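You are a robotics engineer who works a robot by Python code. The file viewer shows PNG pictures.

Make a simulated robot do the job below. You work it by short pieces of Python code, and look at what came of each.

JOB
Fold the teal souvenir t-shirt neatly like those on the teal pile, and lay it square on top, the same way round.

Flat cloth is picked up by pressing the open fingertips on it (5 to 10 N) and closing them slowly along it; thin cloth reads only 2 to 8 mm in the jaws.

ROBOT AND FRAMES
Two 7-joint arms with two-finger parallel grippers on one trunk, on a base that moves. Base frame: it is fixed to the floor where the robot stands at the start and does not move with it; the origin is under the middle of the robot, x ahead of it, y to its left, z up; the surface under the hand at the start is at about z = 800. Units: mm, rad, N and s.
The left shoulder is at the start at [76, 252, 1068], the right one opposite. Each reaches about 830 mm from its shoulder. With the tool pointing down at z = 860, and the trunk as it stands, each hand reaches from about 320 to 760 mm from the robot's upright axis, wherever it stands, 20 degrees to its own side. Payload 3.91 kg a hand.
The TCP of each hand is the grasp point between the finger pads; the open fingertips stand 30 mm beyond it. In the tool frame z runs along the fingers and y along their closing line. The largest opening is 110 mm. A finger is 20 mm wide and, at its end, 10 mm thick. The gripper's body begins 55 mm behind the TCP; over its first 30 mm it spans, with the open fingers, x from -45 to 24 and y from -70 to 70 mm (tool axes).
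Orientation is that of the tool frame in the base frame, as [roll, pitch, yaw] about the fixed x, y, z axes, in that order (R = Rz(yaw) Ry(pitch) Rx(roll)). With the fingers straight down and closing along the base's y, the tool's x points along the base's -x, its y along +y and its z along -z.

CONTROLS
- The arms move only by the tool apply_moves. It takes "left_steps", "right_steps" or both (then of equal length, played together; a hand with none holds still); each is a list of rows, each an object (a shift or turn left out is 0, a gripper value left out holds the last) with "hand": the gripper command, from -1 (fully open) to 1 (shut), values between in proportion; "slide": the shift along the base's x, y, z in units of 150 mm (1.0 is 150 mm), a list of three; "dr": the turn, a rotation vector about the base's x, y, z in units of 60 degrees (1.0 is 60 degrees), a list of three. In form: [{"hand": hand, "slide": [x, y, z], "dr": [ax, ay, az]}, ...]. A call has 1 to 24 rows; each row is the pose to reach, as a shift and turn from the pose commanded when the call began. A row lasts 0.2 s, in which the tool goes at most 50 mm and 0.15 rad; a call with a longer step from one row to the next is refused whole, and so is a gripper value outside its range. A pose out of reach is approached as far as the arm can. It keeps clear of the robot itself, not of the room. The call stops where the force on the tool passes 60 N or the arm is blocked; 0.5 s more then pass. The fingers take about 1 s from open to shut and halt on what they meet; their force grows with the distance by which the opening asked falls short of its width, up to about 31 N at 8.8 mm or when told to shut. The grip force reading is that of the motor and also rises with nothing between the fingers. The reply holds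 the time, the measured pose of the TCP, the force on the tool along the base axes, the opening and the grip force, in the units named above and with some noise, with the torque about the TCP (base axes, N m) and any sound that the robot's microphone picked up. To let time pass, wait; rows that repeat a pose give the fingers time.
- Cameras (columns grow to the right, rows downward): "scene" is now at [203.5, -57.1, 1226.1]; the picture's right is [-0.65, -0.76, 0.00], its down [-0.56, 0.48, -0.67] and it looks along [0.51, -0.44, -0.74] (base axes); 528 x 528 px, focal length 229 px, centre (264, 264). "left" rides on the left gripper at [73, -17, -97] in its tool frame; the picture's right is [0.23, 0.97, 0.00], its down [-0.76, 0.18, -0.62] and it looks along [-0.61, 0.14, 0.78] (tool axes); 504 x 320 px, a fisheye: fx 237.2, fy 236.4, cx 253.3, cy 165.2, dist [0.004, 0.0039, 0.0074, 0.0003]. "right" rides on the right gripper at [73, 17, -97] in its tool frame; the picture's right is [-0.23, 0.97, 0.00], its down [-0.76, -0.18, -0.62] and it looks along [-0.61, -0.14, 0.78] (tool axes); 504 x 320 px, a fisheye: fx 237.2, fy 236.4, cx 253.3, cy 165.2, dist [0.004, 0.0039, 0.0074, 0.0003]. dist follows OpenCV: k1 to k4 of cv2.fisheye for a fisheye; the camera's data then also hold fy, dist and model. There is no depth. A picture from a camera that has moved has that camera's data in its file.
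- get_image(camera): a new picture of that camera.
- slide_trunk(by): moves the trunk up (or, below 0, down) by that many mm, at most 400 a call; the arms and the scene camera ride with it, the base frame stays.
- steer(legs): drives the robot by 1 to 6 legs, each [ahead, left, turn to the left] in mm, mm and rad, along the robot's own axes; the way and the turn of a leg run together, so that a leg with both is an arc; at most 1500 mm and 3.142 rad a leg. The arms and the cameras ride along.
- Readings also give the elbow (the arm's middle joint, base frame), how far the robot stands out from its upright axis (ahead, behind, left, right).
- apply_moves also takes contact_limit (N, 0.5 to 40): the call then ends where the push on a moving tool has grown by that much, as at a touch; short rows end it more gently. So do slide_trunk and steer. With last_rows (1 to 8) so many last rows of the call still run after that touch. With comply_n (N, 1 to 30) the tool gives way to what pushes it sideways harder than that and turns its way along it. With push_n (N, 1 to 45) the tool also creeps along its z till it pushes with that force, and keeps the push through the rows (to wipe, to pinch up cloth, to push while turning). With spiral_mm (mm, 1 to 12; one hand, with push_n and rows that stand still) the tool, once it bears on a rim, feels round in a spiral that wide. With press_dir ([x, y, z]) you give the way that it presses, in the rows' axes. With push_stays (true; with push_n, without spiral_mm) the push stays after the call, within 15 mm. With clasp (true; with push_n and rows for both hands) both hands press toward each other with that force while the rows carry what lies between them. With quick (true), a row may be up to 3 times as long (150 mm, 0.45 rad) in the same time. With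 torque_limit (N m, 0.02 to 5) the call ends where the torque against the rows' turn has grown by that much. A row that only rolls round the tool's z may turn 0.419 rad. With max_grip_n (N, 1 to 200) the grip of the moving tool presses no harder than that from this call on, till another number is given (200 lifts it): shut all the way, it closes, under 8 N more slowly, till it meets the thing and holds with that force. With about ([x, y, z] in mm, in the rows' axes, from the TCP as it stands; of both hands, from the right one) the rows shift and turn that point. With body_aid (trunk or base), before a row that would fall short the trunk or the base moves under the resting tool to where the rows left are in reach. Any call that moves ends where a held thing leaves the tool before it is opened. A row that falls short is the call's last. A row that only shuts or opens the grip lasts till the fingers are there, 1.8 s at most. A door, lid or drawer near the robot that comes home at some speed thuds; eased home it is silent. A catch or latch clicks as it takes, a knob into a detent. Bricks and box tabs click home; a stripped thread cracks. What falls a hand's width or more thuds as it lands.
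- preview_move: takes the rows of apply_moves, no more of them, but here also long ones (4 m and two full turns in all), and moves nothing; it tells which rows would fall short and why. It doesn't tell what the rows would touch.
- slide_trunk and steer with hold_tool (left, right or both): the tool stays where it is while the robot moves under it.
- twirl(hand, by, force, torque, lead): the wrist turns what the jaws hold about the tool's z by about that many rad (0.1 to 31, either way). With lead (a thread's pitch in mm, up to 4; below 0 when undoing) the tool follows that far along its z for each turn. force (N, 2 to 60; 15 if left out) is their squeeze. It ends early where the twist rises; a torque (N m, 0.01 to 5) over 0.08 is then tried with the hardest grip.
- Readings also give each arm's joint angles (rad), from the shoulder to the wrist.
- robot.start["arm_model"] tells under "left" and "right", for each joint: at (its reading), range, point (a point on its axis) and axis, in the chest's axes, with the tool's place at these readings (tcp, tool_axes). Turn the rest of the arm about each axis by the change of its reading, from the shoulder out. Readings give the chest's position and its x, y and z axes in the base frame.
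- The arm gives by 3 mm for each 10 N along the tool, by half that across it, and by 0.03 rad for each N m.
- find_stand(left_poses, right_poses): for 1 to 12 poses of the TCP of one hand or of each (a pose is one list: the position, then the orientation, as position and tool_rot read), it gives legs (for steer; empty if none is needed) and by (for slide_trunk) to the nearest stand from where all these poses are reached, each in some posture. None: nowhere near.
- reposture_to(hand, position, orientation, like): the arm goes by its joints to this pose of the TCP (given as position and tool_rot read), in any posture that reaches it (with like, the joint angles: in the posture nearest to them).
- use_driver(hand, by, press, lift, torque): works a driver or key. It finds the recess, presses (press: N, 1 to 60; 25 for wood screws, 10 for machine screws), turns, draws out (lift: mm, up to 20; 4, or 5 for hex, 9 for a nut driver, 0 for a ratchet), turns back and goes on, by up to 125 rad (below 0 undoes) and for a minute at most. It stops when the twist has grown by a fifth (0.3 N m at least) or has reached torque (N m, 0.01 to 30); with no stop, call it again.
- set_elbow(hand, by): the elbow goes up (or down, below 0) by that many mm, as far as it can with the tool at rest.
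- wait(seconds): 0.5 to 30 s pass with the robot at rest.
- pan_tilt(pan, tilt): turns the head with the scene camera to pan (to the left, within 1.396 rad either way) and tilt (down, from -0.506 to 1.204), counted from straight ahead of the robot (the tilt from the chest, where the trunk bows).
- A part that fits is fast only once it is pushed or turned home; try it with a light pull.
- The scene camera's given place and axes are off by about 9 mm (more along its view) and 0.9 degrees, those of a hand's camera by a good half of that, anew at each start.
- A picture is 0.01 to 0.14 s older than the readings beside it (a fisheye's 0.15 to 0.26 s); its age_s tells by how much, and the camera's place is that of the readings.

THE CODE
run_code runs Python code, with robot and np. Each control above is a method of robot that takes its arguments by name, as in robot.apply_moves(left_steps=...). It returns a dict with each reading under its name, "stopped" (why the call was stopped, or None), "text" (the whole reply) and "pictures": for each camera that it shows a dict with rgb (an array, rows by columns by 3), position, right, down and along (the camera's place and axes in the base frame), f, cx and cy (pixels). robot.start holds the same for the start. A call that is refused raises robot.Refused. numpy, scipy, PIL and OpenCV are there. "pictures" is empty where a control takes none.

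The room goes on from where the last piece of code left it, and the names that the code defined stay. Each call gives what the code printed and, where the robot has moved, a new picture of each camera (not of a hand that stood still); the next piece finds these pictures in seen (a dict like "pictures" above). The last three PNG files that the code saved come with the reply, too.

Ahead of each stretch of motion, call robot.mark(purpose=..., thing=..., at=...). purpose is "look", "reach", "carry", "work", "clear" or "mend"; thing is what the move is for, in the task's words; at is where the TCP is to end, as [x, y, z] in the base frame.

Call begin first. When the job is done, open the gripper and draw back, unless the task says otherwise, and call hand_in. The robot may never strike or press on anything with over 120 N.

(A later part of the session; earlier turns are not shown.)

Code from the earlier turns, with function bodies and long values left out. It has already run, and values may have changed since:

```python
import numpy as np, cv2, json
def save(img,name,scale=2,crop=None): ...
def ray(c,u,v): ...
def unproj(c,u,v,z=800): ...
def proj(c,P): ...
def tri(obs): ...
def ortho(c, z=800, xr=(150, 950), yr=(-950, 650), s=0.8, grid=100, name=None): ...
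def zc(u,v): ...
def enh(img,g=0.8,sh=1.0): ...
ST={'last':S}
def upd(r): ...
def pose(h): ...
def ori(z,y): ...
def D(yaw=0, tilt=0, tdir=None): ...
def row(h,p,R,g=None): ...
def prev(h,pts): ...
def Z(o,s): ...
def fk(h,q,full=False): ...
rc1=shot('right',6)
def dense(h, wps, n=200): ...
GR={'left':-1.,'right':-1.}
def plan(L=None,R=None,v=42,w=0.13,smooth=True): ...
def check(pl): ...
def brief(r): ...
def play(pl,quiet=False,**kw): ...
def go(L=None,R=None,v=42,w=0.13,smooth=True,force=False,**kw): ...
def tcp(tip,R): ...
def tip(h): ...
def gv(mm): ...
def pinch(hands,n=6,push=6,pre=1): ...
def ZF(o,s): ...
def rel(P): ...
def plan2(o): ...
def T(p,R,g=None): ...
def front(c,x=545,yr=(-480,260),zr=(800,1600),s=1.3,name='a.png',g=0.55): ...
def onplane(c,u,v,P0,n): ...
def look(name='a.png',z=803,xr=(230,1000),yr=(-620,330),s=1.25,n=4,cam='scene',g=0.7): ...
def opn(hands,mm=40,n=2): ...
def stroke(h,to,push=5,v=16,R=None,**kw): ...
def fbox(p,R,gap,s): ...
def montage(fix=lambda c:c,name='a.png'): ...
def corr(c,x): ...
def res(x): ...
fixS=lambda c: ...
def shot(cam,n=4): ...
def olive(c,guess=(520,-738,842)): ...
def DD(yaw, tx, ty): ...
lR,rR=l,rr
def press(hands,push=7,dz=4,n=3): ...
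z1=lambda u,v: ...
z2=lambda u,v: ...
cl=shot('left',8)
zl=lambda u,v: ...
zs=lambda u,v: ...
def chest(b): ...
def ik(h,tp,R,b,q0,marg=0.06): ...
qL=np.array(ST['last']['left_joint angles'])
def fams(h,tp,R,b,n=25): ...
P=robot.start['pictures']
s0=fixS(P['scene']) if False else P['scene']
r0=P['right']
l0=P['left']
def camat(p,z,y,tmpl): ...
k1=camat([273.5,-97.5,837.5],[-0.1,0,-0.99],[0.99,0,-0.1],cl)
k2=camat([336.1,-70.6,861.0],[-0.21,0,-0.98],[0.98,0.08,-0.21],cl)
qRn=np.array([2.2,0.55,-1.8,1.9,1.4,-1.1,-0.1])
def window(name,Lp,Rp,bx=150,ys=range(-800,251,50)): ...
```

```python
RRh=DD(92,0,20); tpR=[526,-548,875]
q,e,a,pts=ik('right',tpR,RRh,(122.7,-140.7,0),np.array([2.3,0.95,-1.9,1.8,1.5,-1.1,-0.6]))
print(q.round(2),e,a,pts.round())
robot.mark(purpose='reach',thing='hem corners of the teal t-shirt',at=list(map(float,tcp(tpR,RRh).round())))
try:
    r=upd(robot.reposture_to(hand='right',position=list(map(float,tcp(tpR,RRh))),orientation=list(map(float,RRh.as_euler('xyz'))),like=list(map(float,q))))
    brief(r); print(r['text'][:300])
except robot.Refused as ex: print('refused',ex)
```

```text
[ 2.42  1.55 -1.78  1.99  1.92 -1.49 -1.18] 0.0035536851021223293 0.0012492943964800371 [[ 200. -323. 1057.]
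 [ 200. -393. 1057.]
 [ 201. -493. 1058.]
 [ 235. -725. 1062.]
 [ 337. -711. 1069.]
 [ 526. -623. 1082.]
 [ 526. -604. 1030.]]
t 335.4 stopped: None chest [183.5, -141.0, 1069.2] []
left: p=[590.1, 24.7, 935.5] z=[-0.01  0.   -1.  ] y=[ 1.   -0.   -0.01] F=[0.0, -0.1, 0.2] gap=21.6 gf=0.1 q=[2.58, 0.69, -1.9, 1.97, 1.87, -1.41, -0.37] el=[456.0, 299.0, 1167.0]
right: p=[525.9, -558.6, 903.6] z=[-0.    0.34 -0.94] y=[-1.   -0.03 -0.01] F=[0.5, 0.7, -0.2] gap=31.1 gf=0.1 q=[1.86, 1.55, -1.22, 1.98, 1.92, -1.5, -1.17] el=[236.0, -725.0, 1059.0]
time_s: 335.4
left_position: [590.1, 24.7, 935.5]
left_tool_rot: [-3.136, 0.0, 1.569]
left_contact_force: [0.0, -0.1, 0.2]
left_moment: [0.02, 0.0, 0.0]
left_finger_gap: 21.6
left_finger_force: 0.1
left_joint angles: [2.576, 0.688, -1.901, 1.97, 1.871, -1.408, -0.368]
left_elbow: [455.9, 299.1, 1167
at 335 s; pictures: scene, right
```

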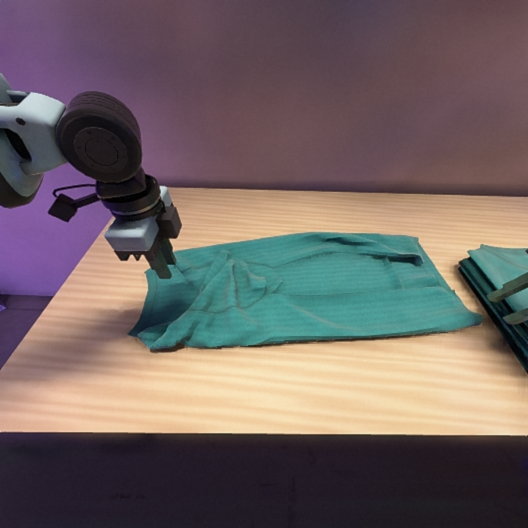

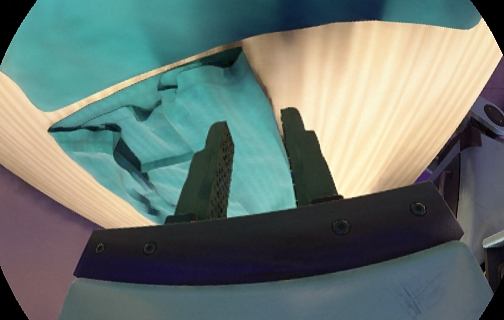

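```python
def steer_to(x,y,th=0,**kw):
    bx,by,bt=ST['last']['robot x, y, heading']
    d=np.array([x-bx,y-by]); ca,sa=np.cos(bt),np.sin(bt)
    r=upd(robot.steer(legs=[[float(ca*d[0]+sa*d[1]),float(-sa*d[0]+ca*d[1]),float(th-bt)]],**kw)); brief(r); print(r['robot x, y, heading']); return r
robot.mark(purpose='reach',thing='hem corners of the teal t-shirt',at=[615,-375,935])
r=steer_to(148,-545,0,hold_tool='right')
c=look('a.png',z=806,xr=(380,900),yr=(-900,100),s=1.2,n=6)
save(c['rgb'],'b.png',2)
```

```text
t 344.0 stopped: None chest [206.7, -548.7, 1070.1] []
left: p=[613.2, -381.7, 935.4] z=[-0.01 -0.   -1.  ] y=[ 1.    0.   -0.01] F=[0.1, 0.2, -0.1] gap=21.6 gf=0.1 q=[2.57, 0.69, -1.9, 1.97, 1.87, -1.41, -0.37] el=[478.0, -108.0, 1167.0]
right: p=[527.0, -560.8, 903.2] z=[ 0.    0.34 -0.94] y=[-1.   -0.04 -0.01] F=[0.4, 0.8, 0.0] gap=31.1 gf=0.1 q=[1.99, 0.48, -1.35, 2.17, 1.52, -1.43, 0.07] el=[530.0, -927.0, 1022.0]
[147.4, -547.5, -0.004]
at 344 s; pictures: scene, left, a.png, b.png
```

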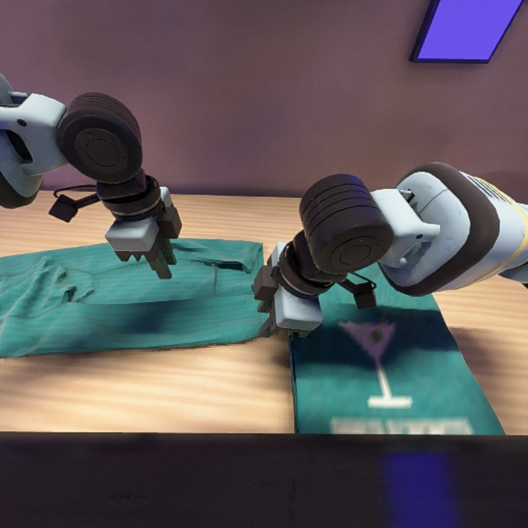

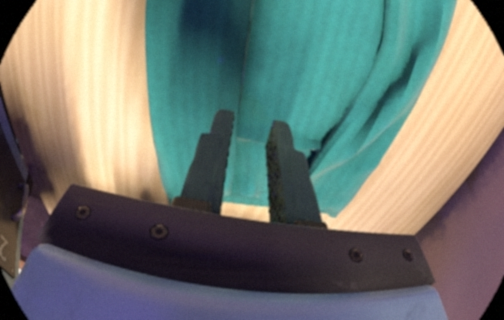

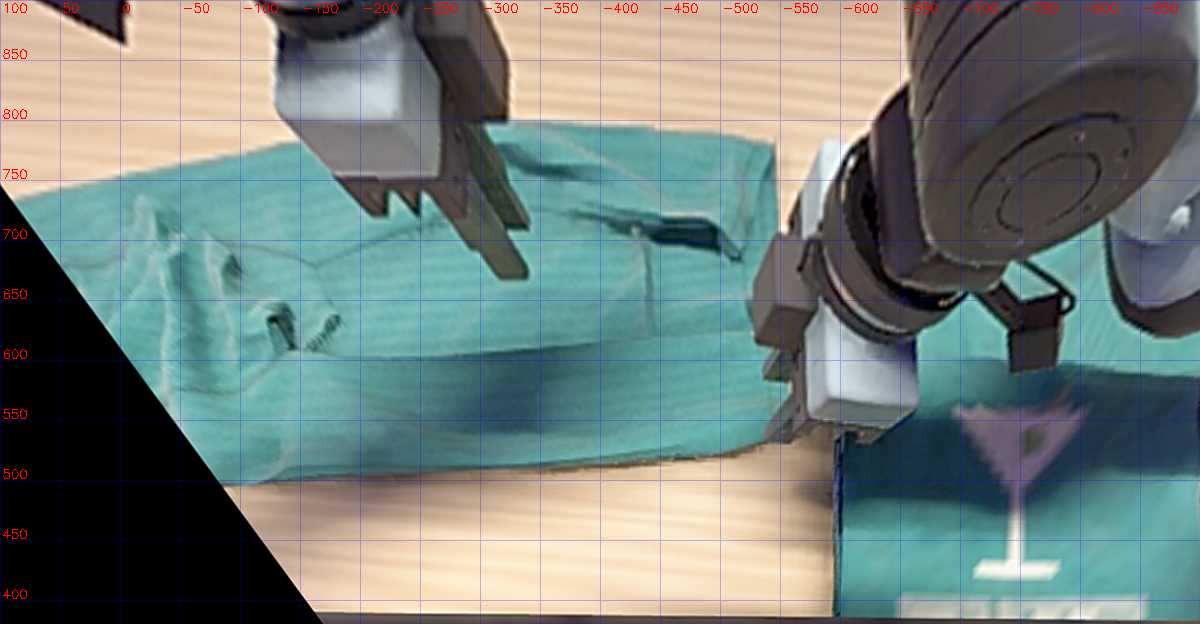

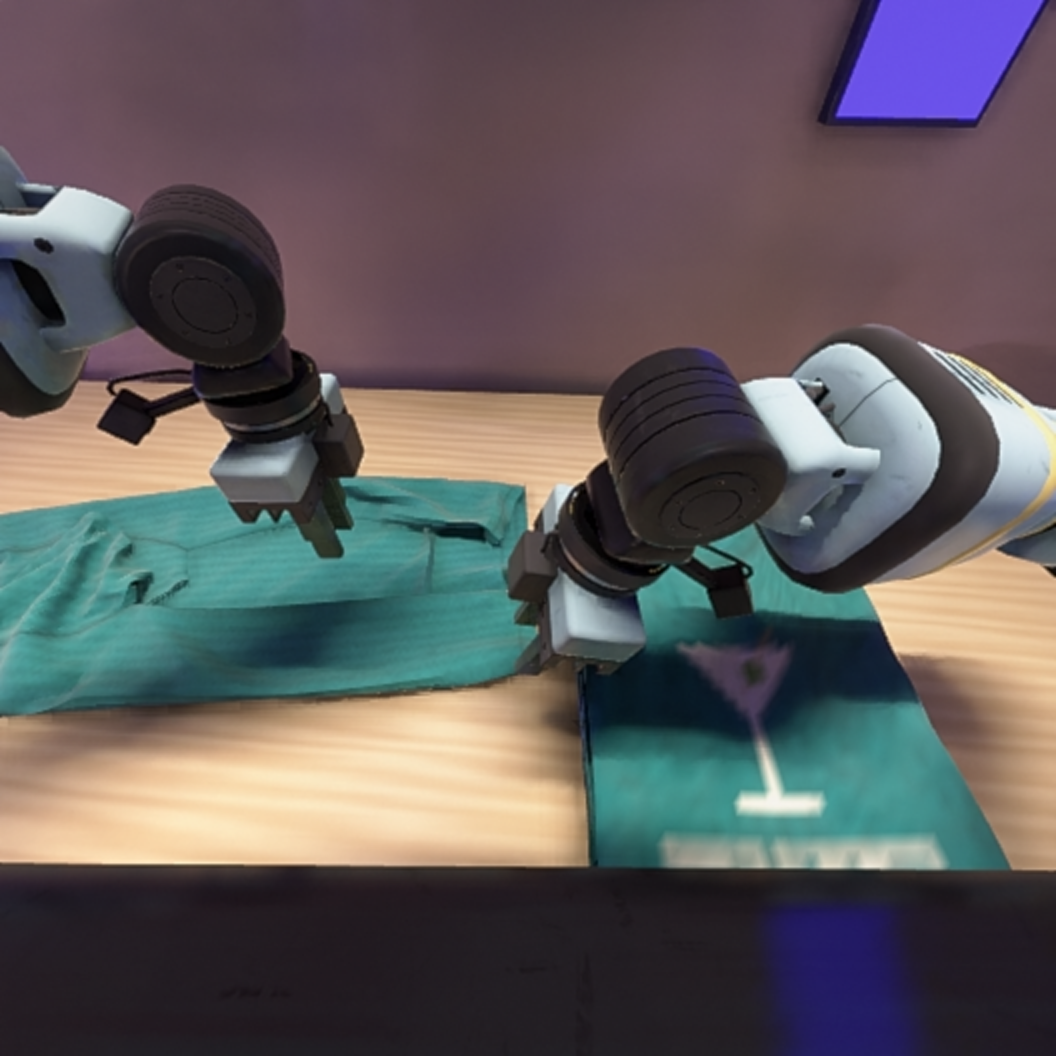

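```python
robot.mark(purpose='reach',thing='hem corners of the teal t-shirt',at=[762,-530,862])
RLp=DD(-88,0,25); RRp=DD(94,0,20)
r=go(L=[T([700,-460,890],DD(-89,0,12),gv(38)),T([762,-520,835],RLp,gv(38))],
     R=[T([527,-540,858],DD(93,0,20),gv(38)),T([528,-530,835],RRp,gv(38))],v=36)
cl=shot('left',6); cr=shot('right',6); c=shot('scene',6)
save(enh(cl['rgb'],0.7,1),'a.png',2.4); save(enh(cr['rgb'],0.7,1),'b.png',2.4); save(c['rgb'],'c.png',2)
```

```text
t 346.9 stopped: None chest [206.6, -548.4, 1070.5] ["left joints allow a turn about the tool's z of: [2.269, -0.349]", "right joints allow a turn about the tool's z of: [2.967, -2.967]"]
left: p=[761.9, -532.8, 862.3] z=[ 0.    0.42 -0.91] y=[1.   0.03 0.02] F=[-0.1, 0.4, 0.0] gap=37.5 gf=0.1 q=[2.23, -0.23, -1.96, 0.67, 1.66, -1.72, -0.68] el=[541.0, -401.0, 1078.0]
right: p=[528.8, -540.2, 863.1] z=[ 0.    0.34 -0.94] y=[-1.   -0.07 -0.03] F=[0.3, 0.6, 0.2] gap=39.1 gf=0.1 q=[1.92, 0.42, -1.42, 2.13, 1.4, -1.38, 0.04] el=[533.0, -910.0, 998.0]
at 347 s; pictures: scene, right, left, a.png, b.png, c.png
```

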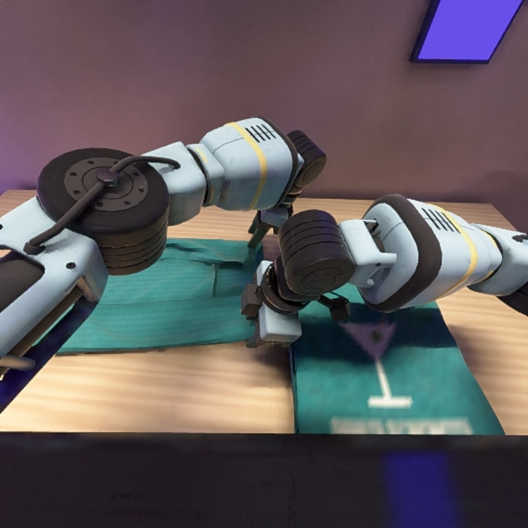

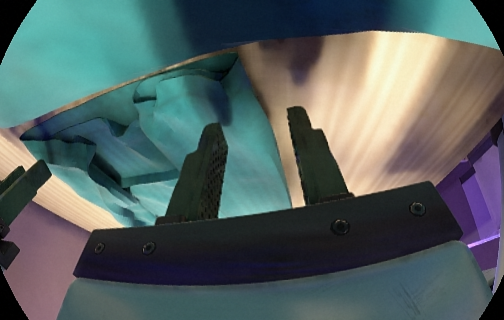

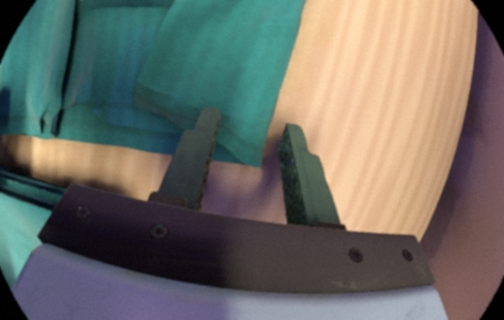

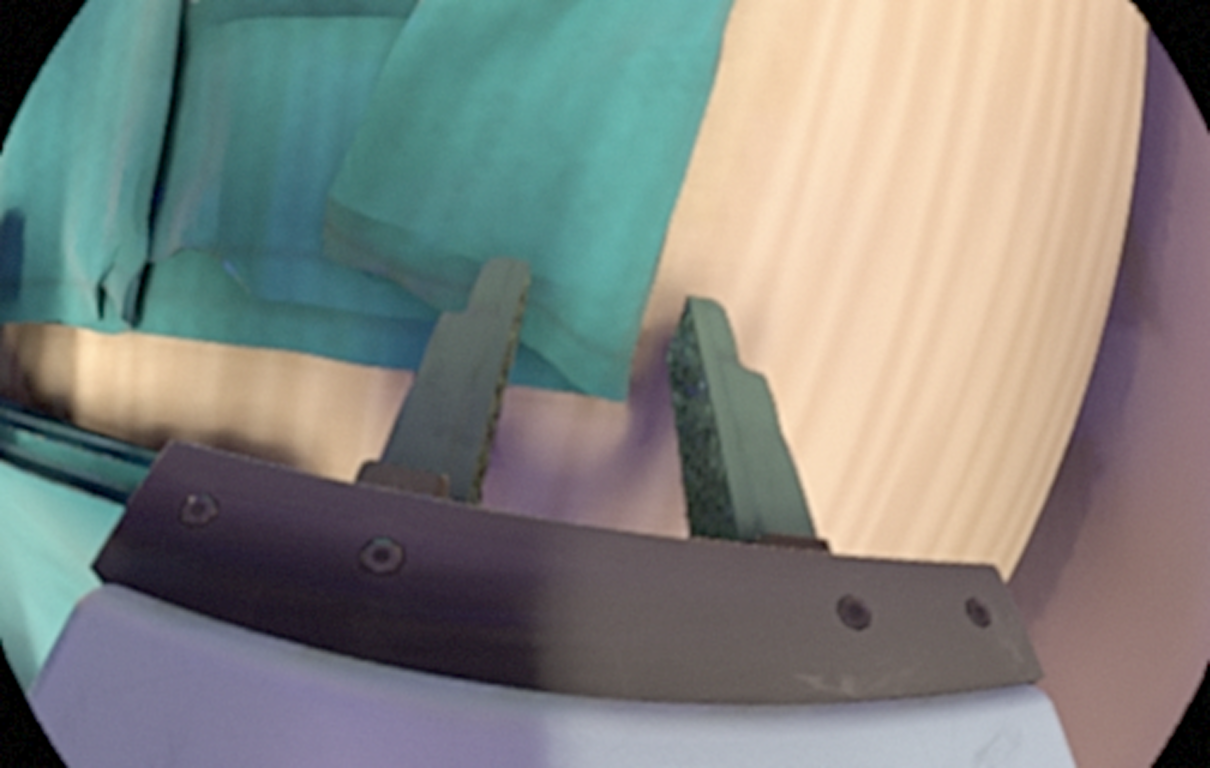

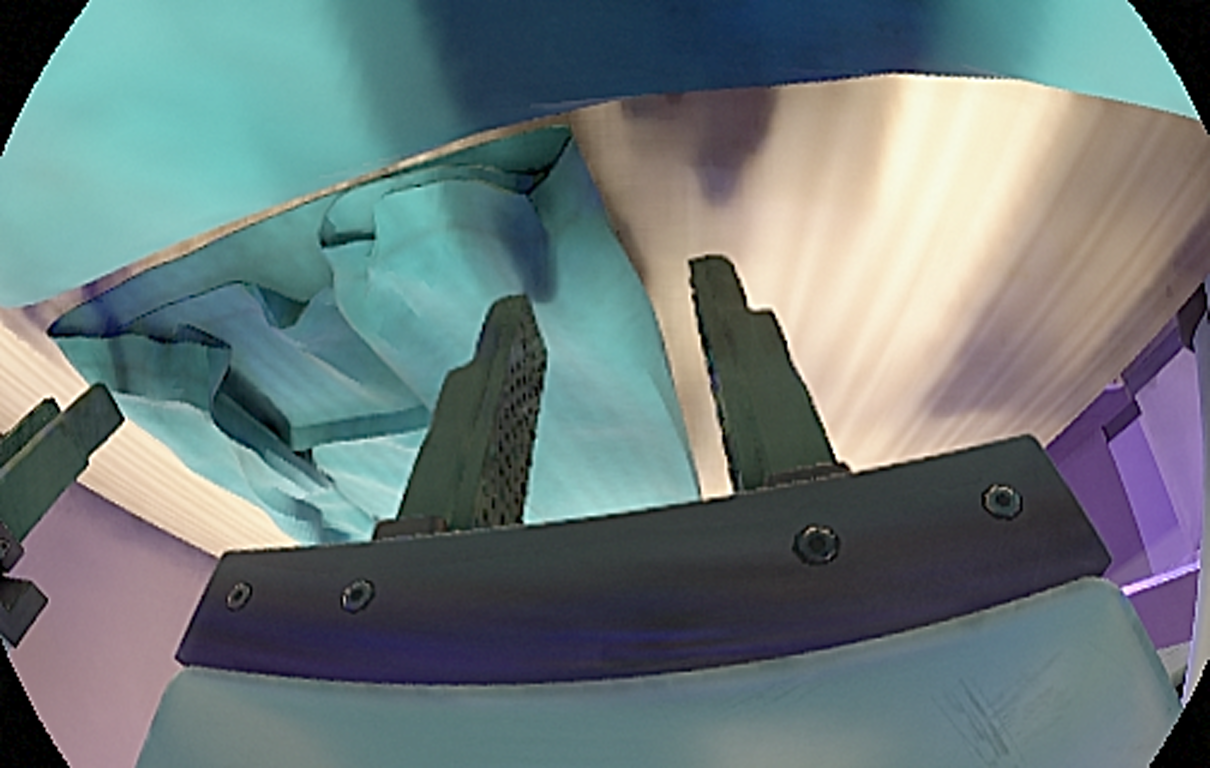

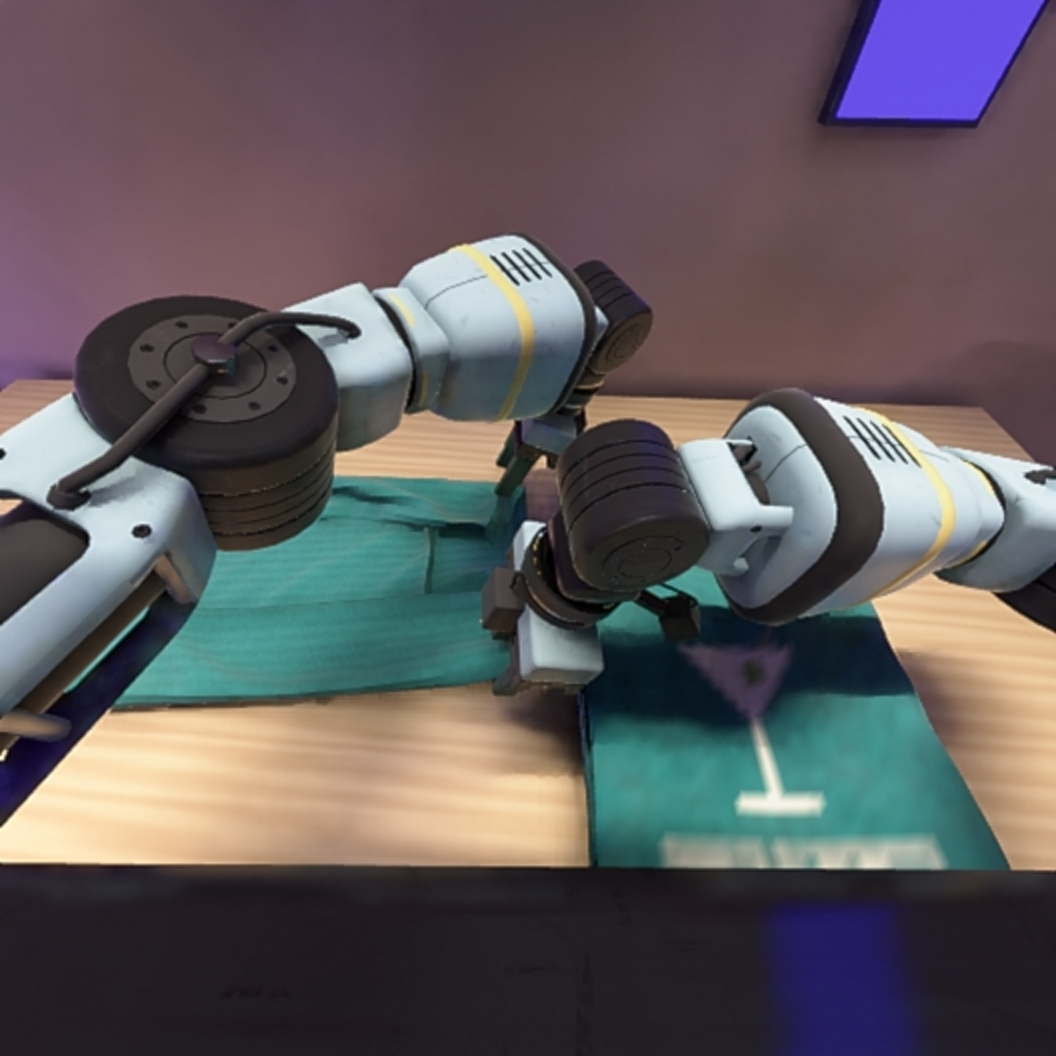

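```python
cle=dict(cl); cle['rgb']=enh(cl['rgb'],0.7,1); cre=dict(cr); cre['rgb']=enh(cr['rgb'],0.6,1)
ortho(cle,806,(660,830),(-590,-420),5,25,'a.png')
ortho(cre,806,(470,640),(-590,-420),5,25,'b.png')
print(tip('left'),tip('right'))
```

```text
[ 762.02984654 -520.14712331  835.0991204 ] [ 528.88661284 -530.02013783  834.88009737]
at 347 s; pictures: a.png, b.png
```

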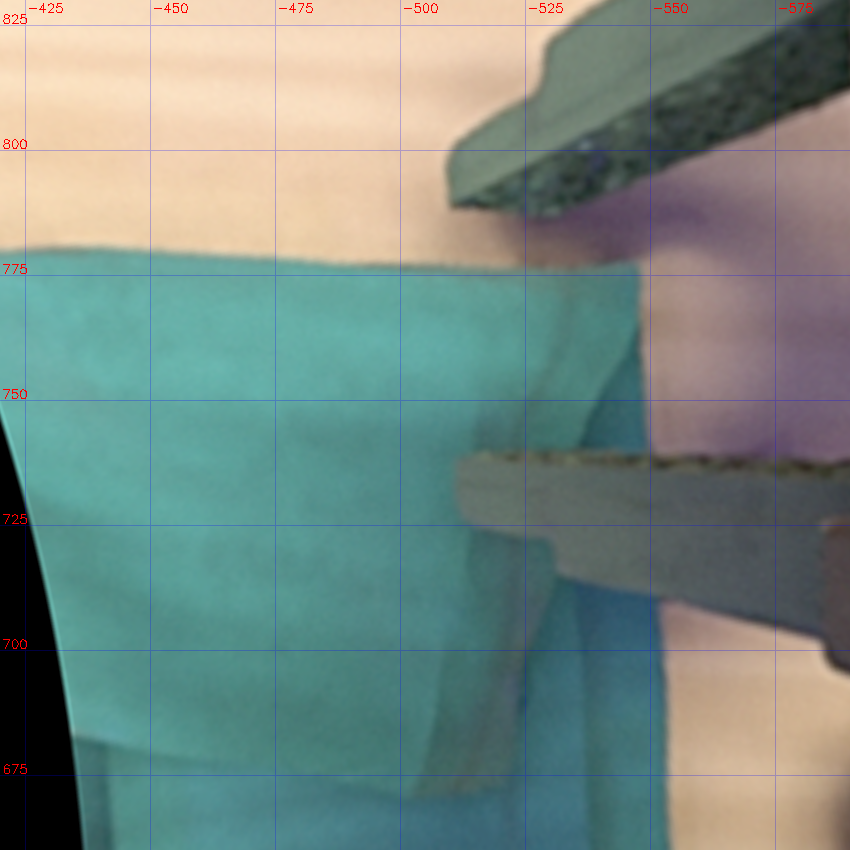

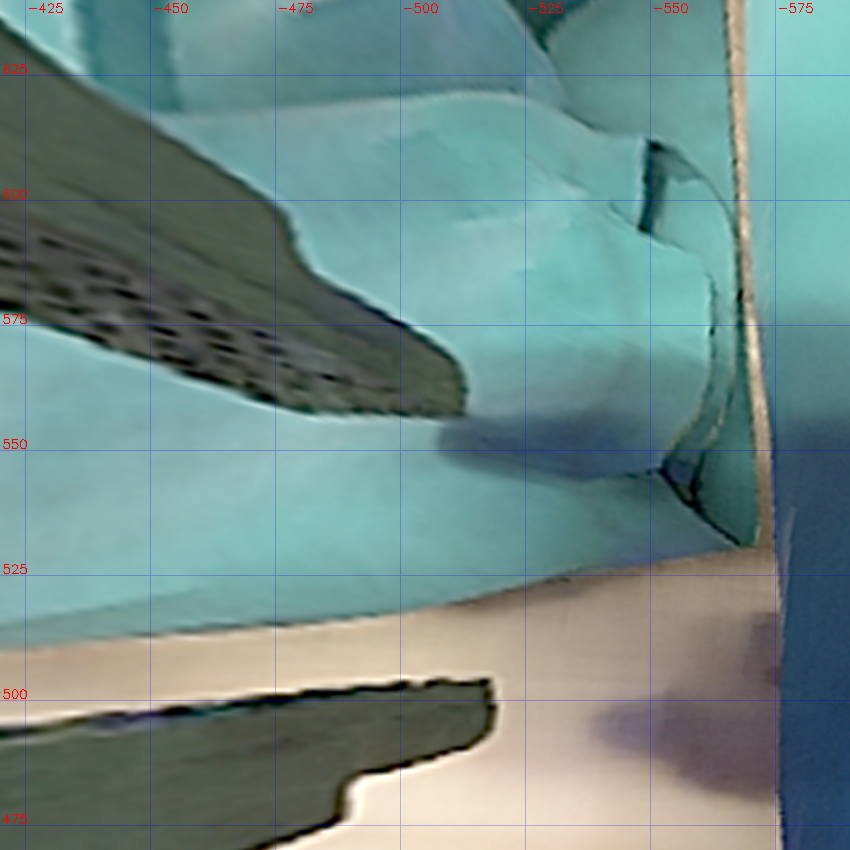

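```python
RLp=DD(-88,-3,25); RRp=DD(96,3,20)
r=go(L=[T([761,-516,815],RLp)],R=[T([539,-531,812],RRp)],v=12)
r=upd(robot.apply_moves(left_steps=[{'hand':float(GR['left']),'slide':[0,0,-4/150]}]*3,right_steps=[{'hand':float(GR['right']),'slide':[0,0,-4/150]}]*3,push_n=6,press_dir=[0,0,-1]))
brief(r); print(tip('left'),tip('right'))
cl=shot('left',4); cr=shot('right',4)
save(enh(cl['rgb'],0.7,1),'a.png',4,(130,20,400,220)); save(enh(cr['rgb'],0.6,1),'b.png',4,(130,20,400,220))
```

```text
t 348.4 stopped: None chest [206.6, -548.5, 1070.0] ["left joints allow a turn about the tool's z of: [2.269, -3.665]", "right joints allow a turn about the tool's z of: [3.316, -2.967]"]
left: p=[762.1, -528.3, 842.8] z=[-0.05  0.42 -0.91] y=[ 1.    0.04 -0.04] F=[-0.1, 0.2, 0.1] gap=37.5 gf=0.0 q=[2.13, -0.25, -1.81, 0.56, 1.5, -1.79, -0.75] el=[539.0, -409.0, 1050.0]
right: p=[537.5, -542.4, 840.4] z=[ 0.05  0.34 -0.94] y=[-0.99 -0.1  -0.08] F=[0.3, 0.5, 0.0] gap=39.1 gf=0.1 q=[1.9, 0.44, -1.46, 2.13, 1.31, -1.35, -0.01] el=[529.0, -914.0, 988.0]
t 349.2 stopped: None chest [206.2, -548.4, 1070.1] ["left joints allow a turn about the tool's z of: [1.571, 0.0]", "right joints allow a turn about the tool's z of: [3.316, -2.967]"]
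left: p=[762.0, -528.3, 835.8] z=[-0.05  0.42 -0.91] y=[ 1.    0.04 -0.04] F=[0.4, 0.5, 5.1] gap=37.5 gf=0.2 q=[2.11, -0.26, -1.81, 0.55, 1.5, -1.78, -0.75] el=[538.0, -411.0, 1045.0]
right: p=[537.1, -541.3, 833.2] z=[ 0.05  0.35 -0.94] y=[-0.99 -0.1  -0.09] F=[0.6, 1.1, 6.0] gap=39.1 gf=0.0 q=[1.88, 0.44, -1.47, 2.13, 1.28, -1.34, -0.01] el=[528.0, -914.0, 983.0]
[ 760.51912788 -515.67137616  808.62786579] [ 538.61637138 -530.94705373  805.08386368]
at 349 s; pictures: scene, right, left, a.png, b.png
```

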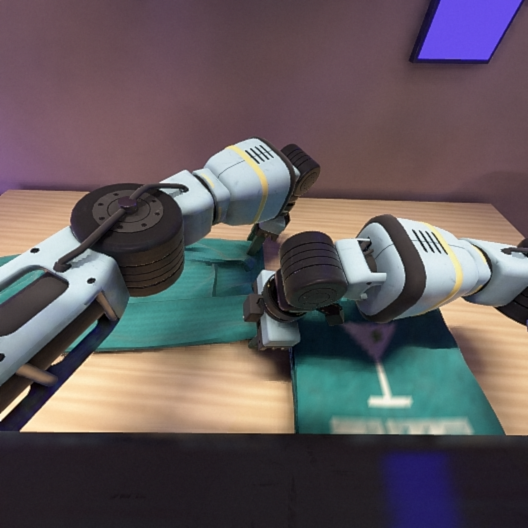

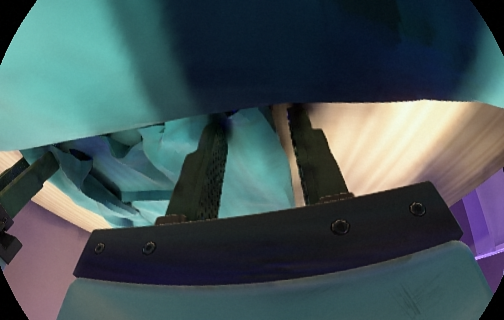

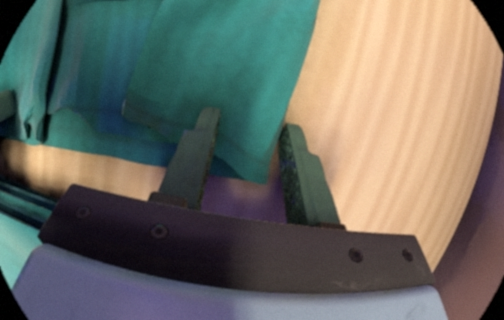

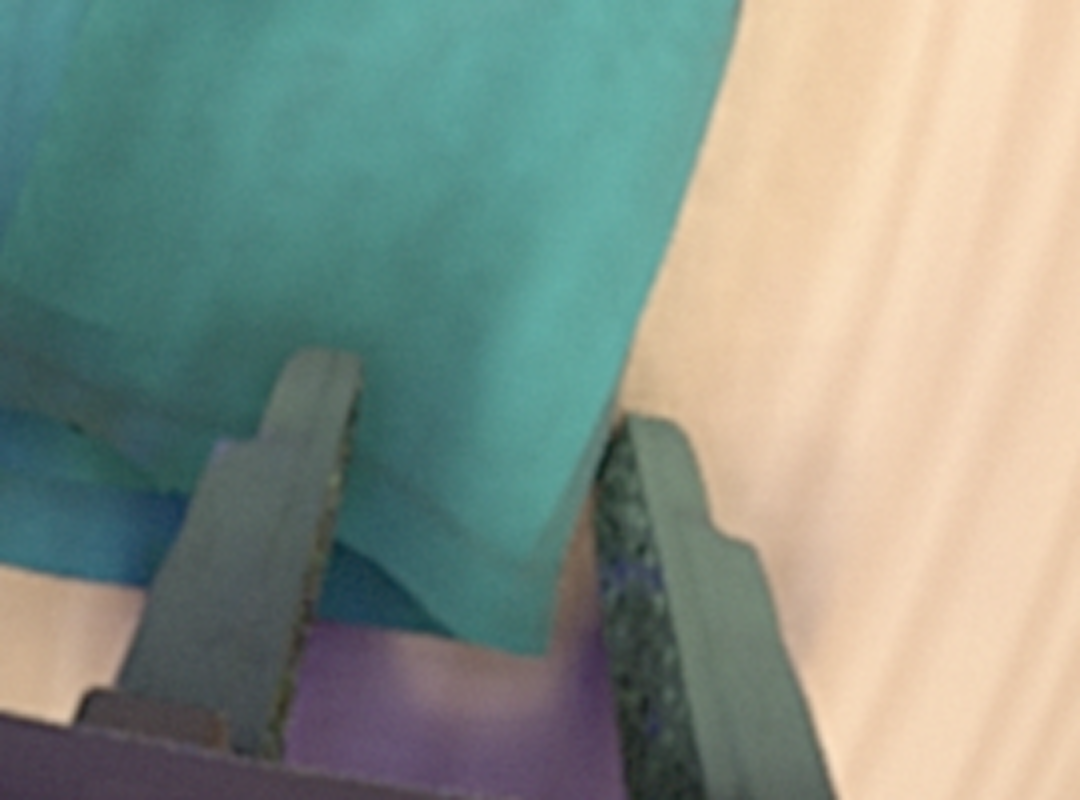

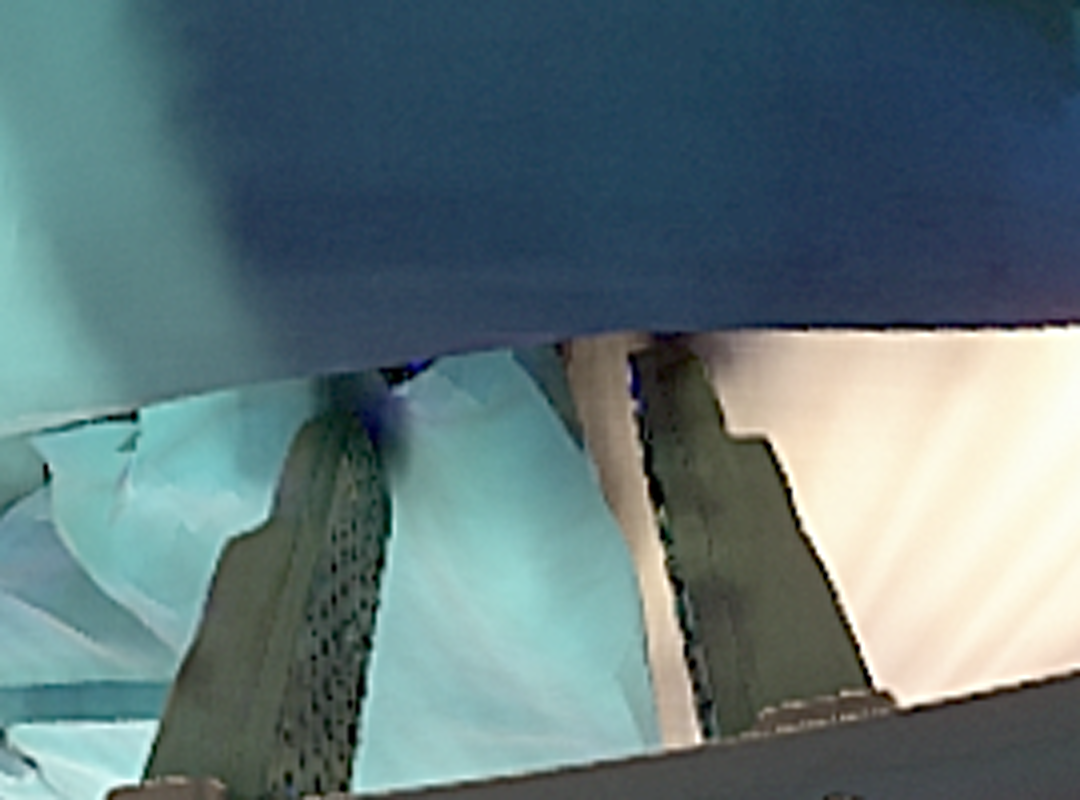

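```python
def pinch_in(shift,n=6,push=5):
    st={}
    for h,d in shift.items():
        rows=[]
        for i in range(n+2):
            f=min(1,(i+1)/n); fg=min(1,max(0,i)/n)
            rows.append({'hand':float(GR[h]+(1-GR[h])*fg),'slide':[float(d[0]*f/150),float(d[1]*f/150),0]})
        rows.append(dict(rows[-1]))
        st[h+'_steps']=rows; GR[h]=1.
    r=upd(robot.apply_moves(**st,push_n=push,press_dir=[0,0,-1])); brief(r); return r
r=pinch_in({'left':(-12,0),'right':(12,1)})
print(tip('left'),tip('right'))
cl=shot('left',4); cr=shot('right',4)
save(enh(cl['rgb'],0.7,1),'a.png',4,(130,20,400,220)); save(enh(cr['rgb'],0.6,1),'b.png',4,(130,20,400,220))
```

```text
t 356.1 stopped: None chest [206.3, -548.4, 1070.1] ["left joints allow a turn about the tool's z of: [2.269, -3.665]", "right joints allow a turn about the tool's z of: [3.316, -2.967]"]
left: p=[749.7, -528.6, 836.5] z=[-0.05  0.43 -0.9 ] y=[ 1.    0.04 -0.04] F=[0.8, 0.9, 3.9] gap=4.1 gf=27.3 q=[2.12, -0.2, -1.8, 0.69, 1.49, -1.8, -0.67] el=[544.0, -393.0, 1049.0]
right: p=[548.9, -541.0, 834.4] z=[ 0.05  0.35 -0.94] y=[-0.99 -0.1  -0.09] F=[0.6, 0.2, 6.2] gap=7.3 gf=5.2 q=[1.88, 0.44, -1.46, 2.09, 1.3, -1.33, -0.05] el=[528.0, -914.0, 983.0]
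[ 748.23500762 -515.72265864  809.44398631] [ 550.27934785 -530.51934704  806.32415072]
at 356 s; pictures: scene, right, left, a.png, b.png
```

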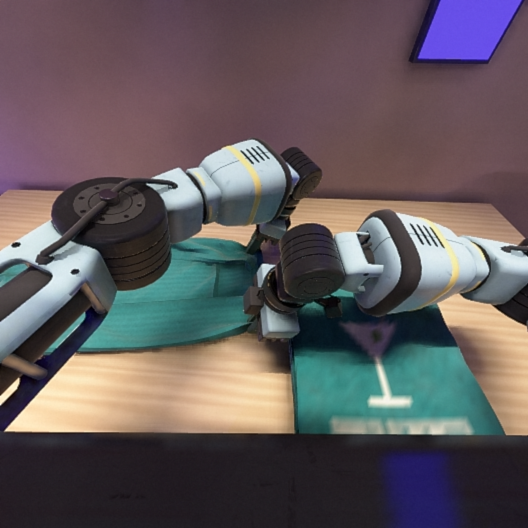

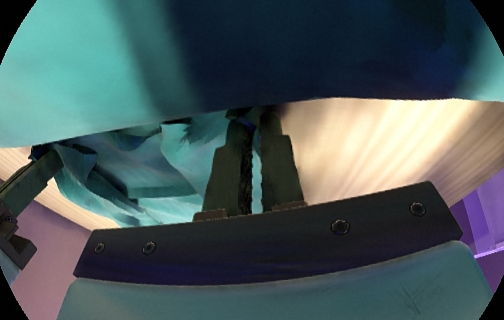

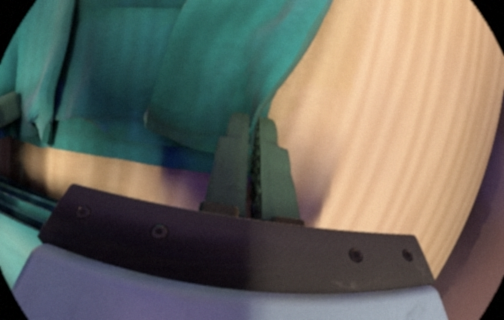

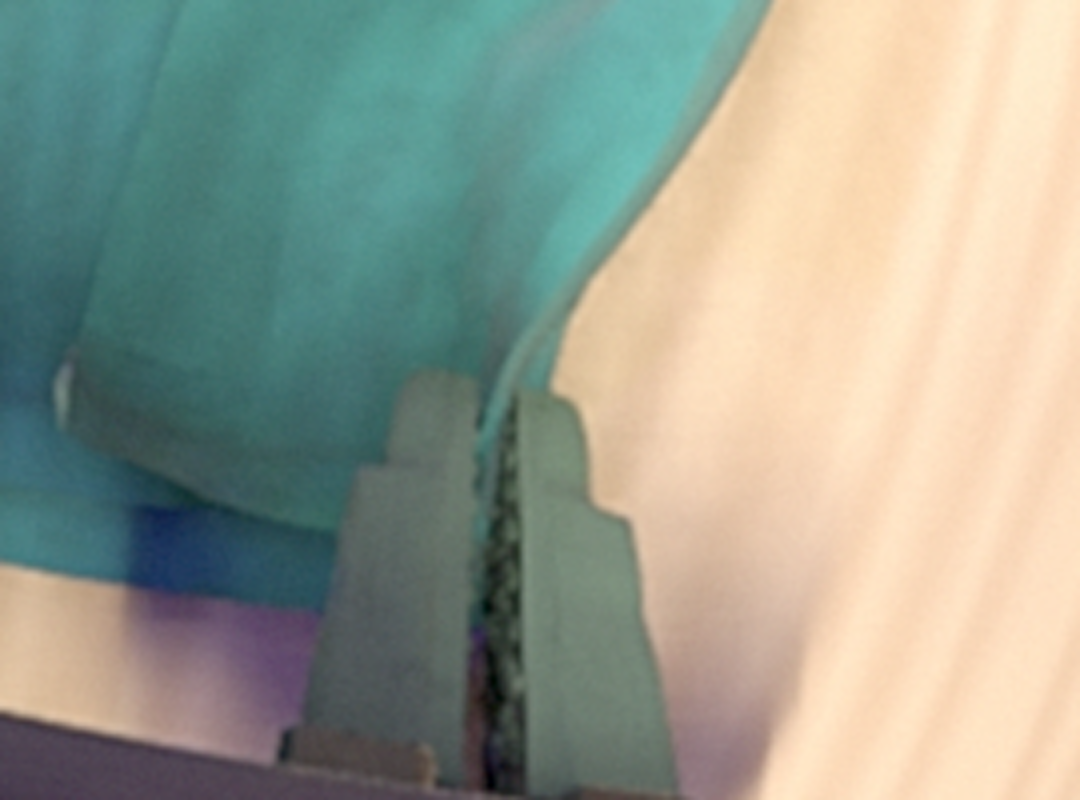

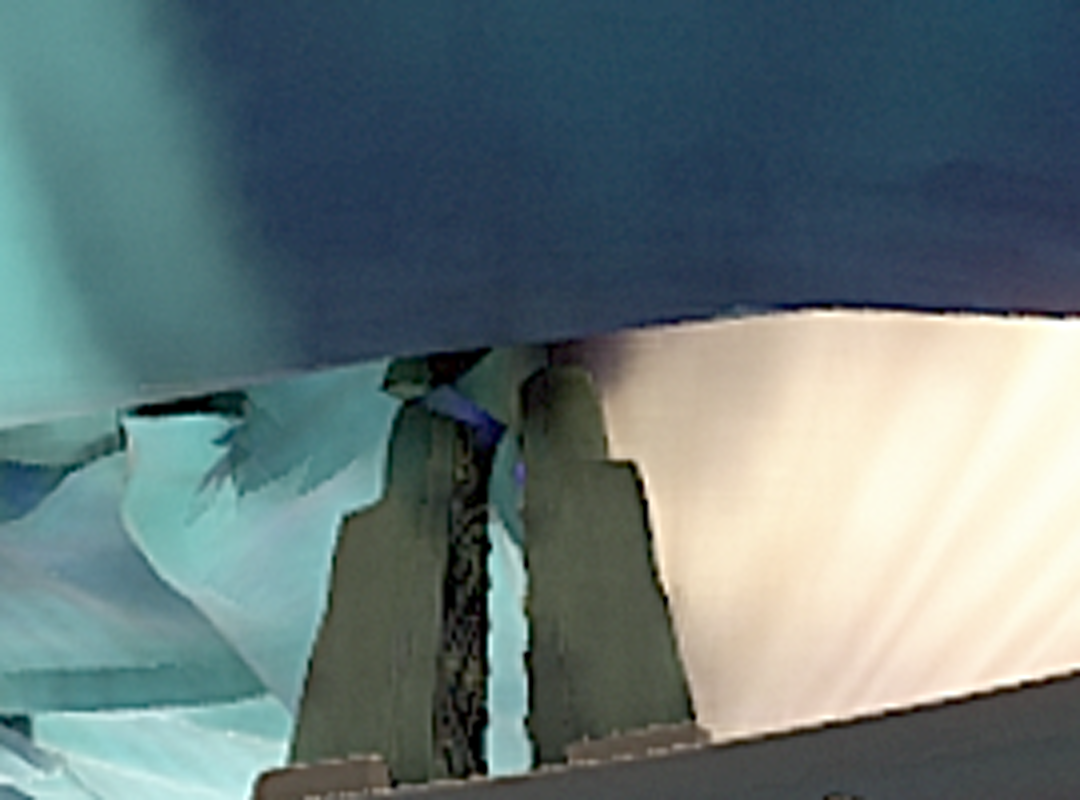

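```python
robot.mark(purpose='work',thing='fold the hem of the teal t-shirt up to the shoulders',at=[746,-462,925])
r=go(L=[T([748,-512,822],RLp,1),T([746,-490,858],DD(-88,-2,18),1),T([744,-458,895],DD(-87,-2,8),1)],
     R=[T([550,-527,819],RRp,1),T([548,-506,855],DD(96,2,14),1),T([546,-476,892],DD(96,2,5),1)],v=26)
cl=shot('left',4); cr=shot('right',4); c=shot('scene',4)
save(enh(cl['rgb'],0.7,1),'a.png',2.4); save(enh(cr['rgb'],0.6,1),'b.png',2.4); save(enh(c['rgb'],0.7,0.7),'c.png',3,(0,120,400,400))
```

```text
t 357.6 stopped: None chest [206.9, -548.3, 1069.6] ["left joints allow a turn about the tool's z of: [2.443, -3.491]", "right joints allow a turn about the tool's z of: [2.967, -2.967]"]
left: p=[745.4, -462.0, 922.8] z=[-0.03  0.13 -0.99] y=[ 1.    0.05 -0.03] F=[-0.2, 0.0, 0.0] gap=4.1 gf=26.7 q=[2.25, 0.23, -1.6, 1.19, 1.63, -1.74, -0.56] el=[553.0, -251.0, 1096.0]
right: p=[545.2, -478.2, 919.2] z=[ 0.03  0.08 -1.  ] y=[-0.99 -0.11 -0.04] F=[0.4, -0.1, 0.2] gap=6.9 gf=4.2 q=[2.12, 0.08, -1.41, 1.81, 1.55, -1.66, 0.04] el=[558.0, -798.0, 1059.0]
at 358 s; pictures: scene, right, left, a.png, b.png, c.png
```

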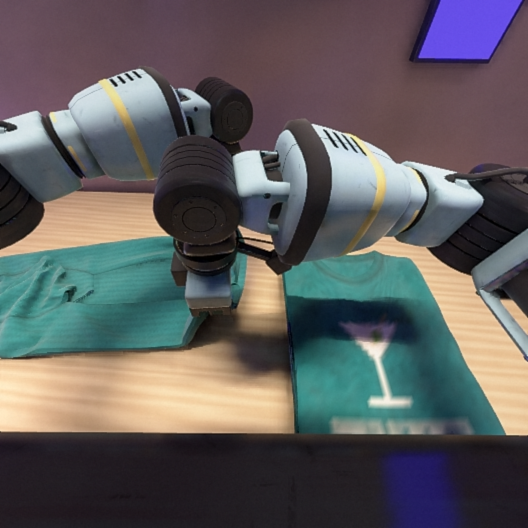

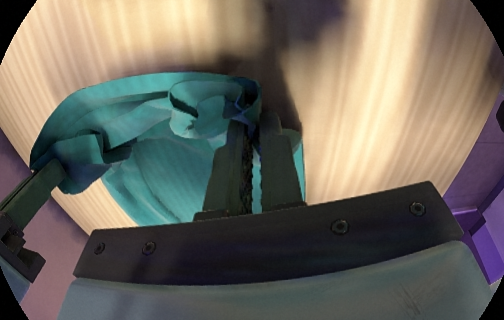

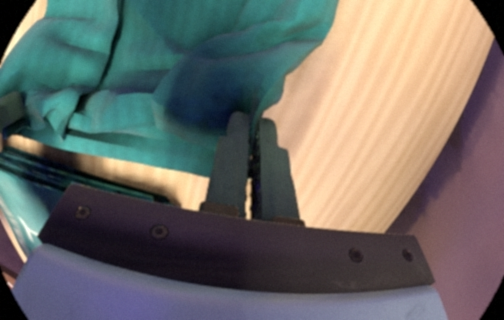

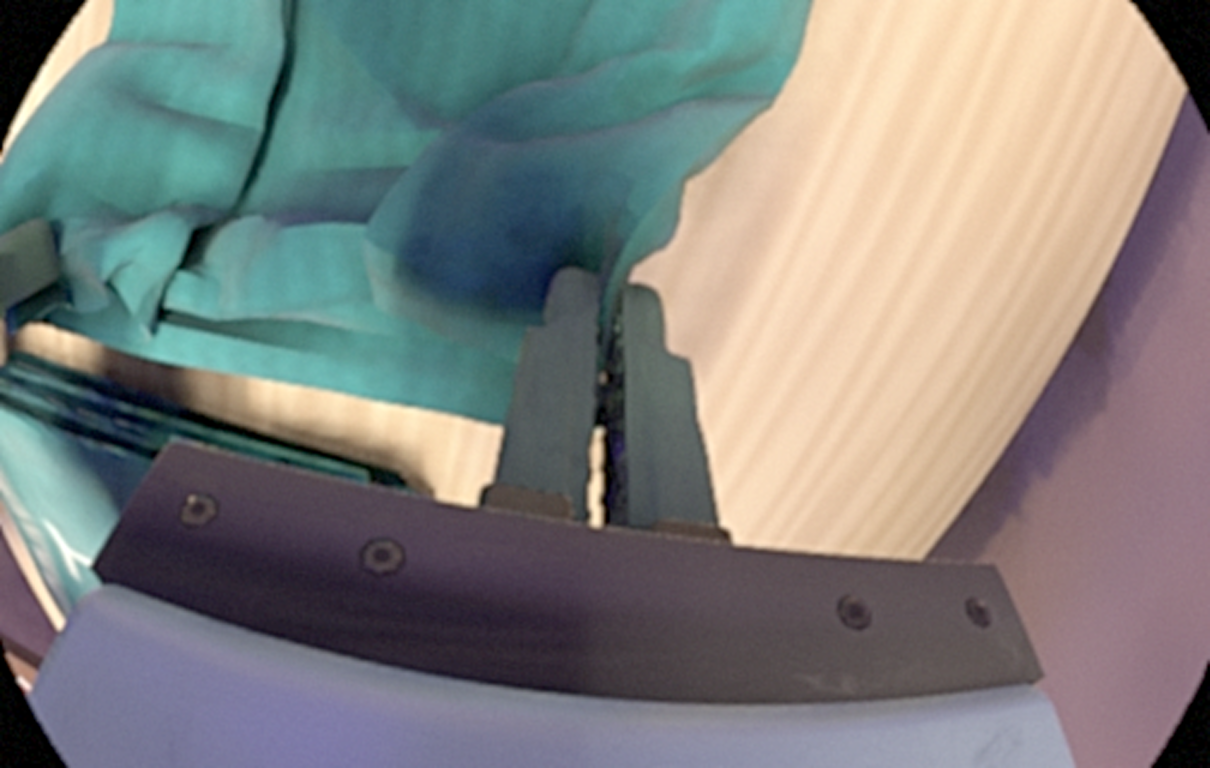

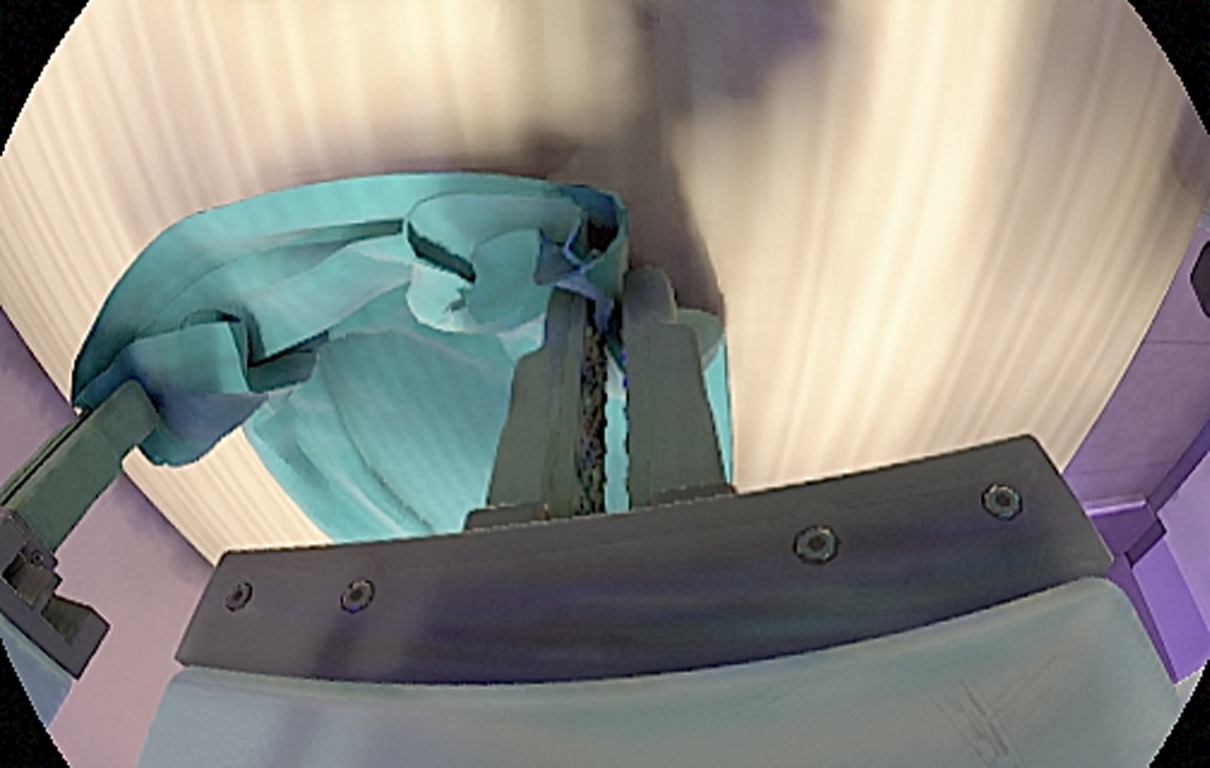

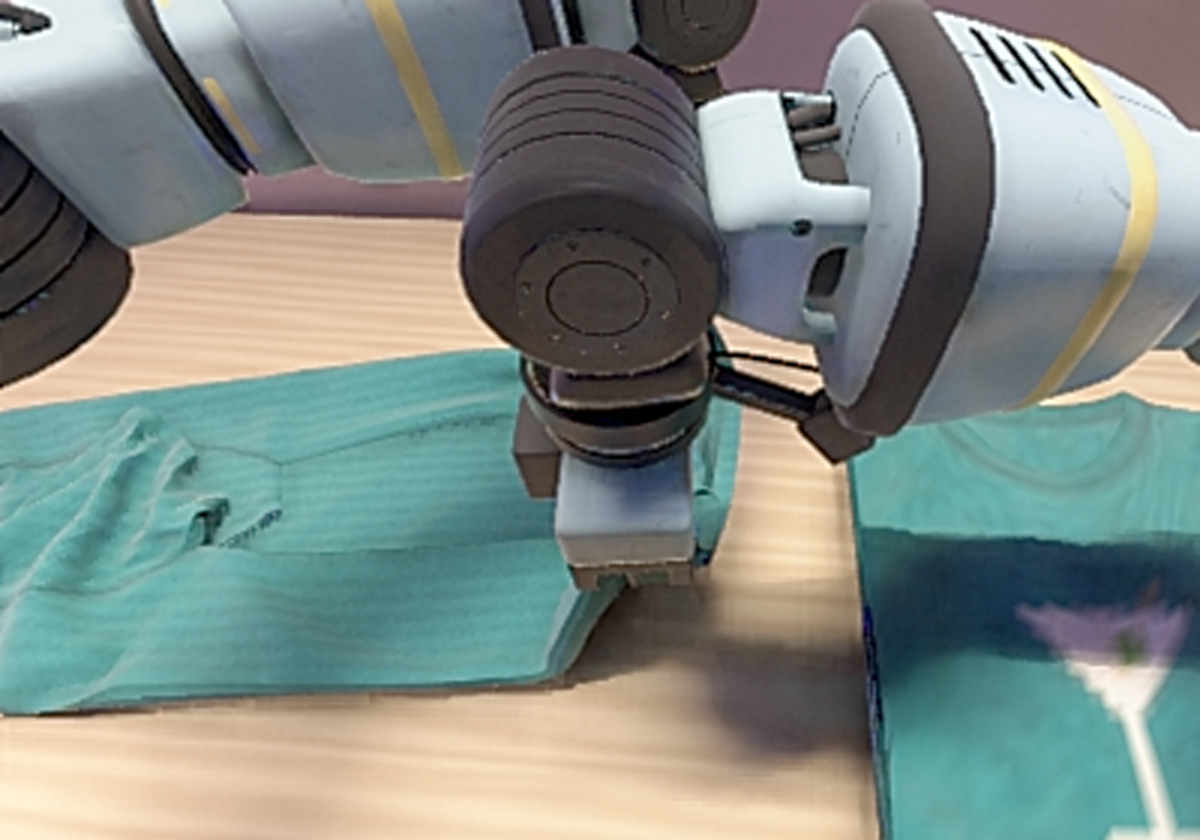

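```python
L=[T([746,-415,950],DD(-86,-2,2),1),T([743,-368,1000],DD(-84,-2,-4),1)]
R=[T([535,-440,942],DD(97,2,0),1),T([528,-398,988],DD(97,2,-4),1)]
r=go(L=L,R=R,v=30,max_grip_n=200)
cl=shot('left',4); cr=shot('right',4); c=shot('scene',4)
save(enh(cl['rgb'],0.7,1),'a.png',2.4); save(enh(cr['rgb'],0.6,1),'b.png',2.4); save(enh(c['rgb'],0.7,0.7),'c.png',3,(0,120,400,400))
```

```text
PREVIEW 5 rows: right hand would fall short: row 5 (row 5: the arm would meet the robot's body; short by 26.0 mm and 0.035 rad; the last pose is in reach with the trunk moved by 100.0 mm; with body_aid the robot looks for a place from which the rows are in reach)
Traceback (most recent call last):
  File "code138", line 3, in <module>
    r=go(L=L,R=R,v=30,max_grip_n=200)
  File "code7", line 52, in go
    if not force: raise RuntimeError('not in reach')
                  ^^^^^^^^^^^^^^^^^^^^^^^^^^^^^^^^^^
RuntimeError: not in reach
at 358 s; pictures: scene
```

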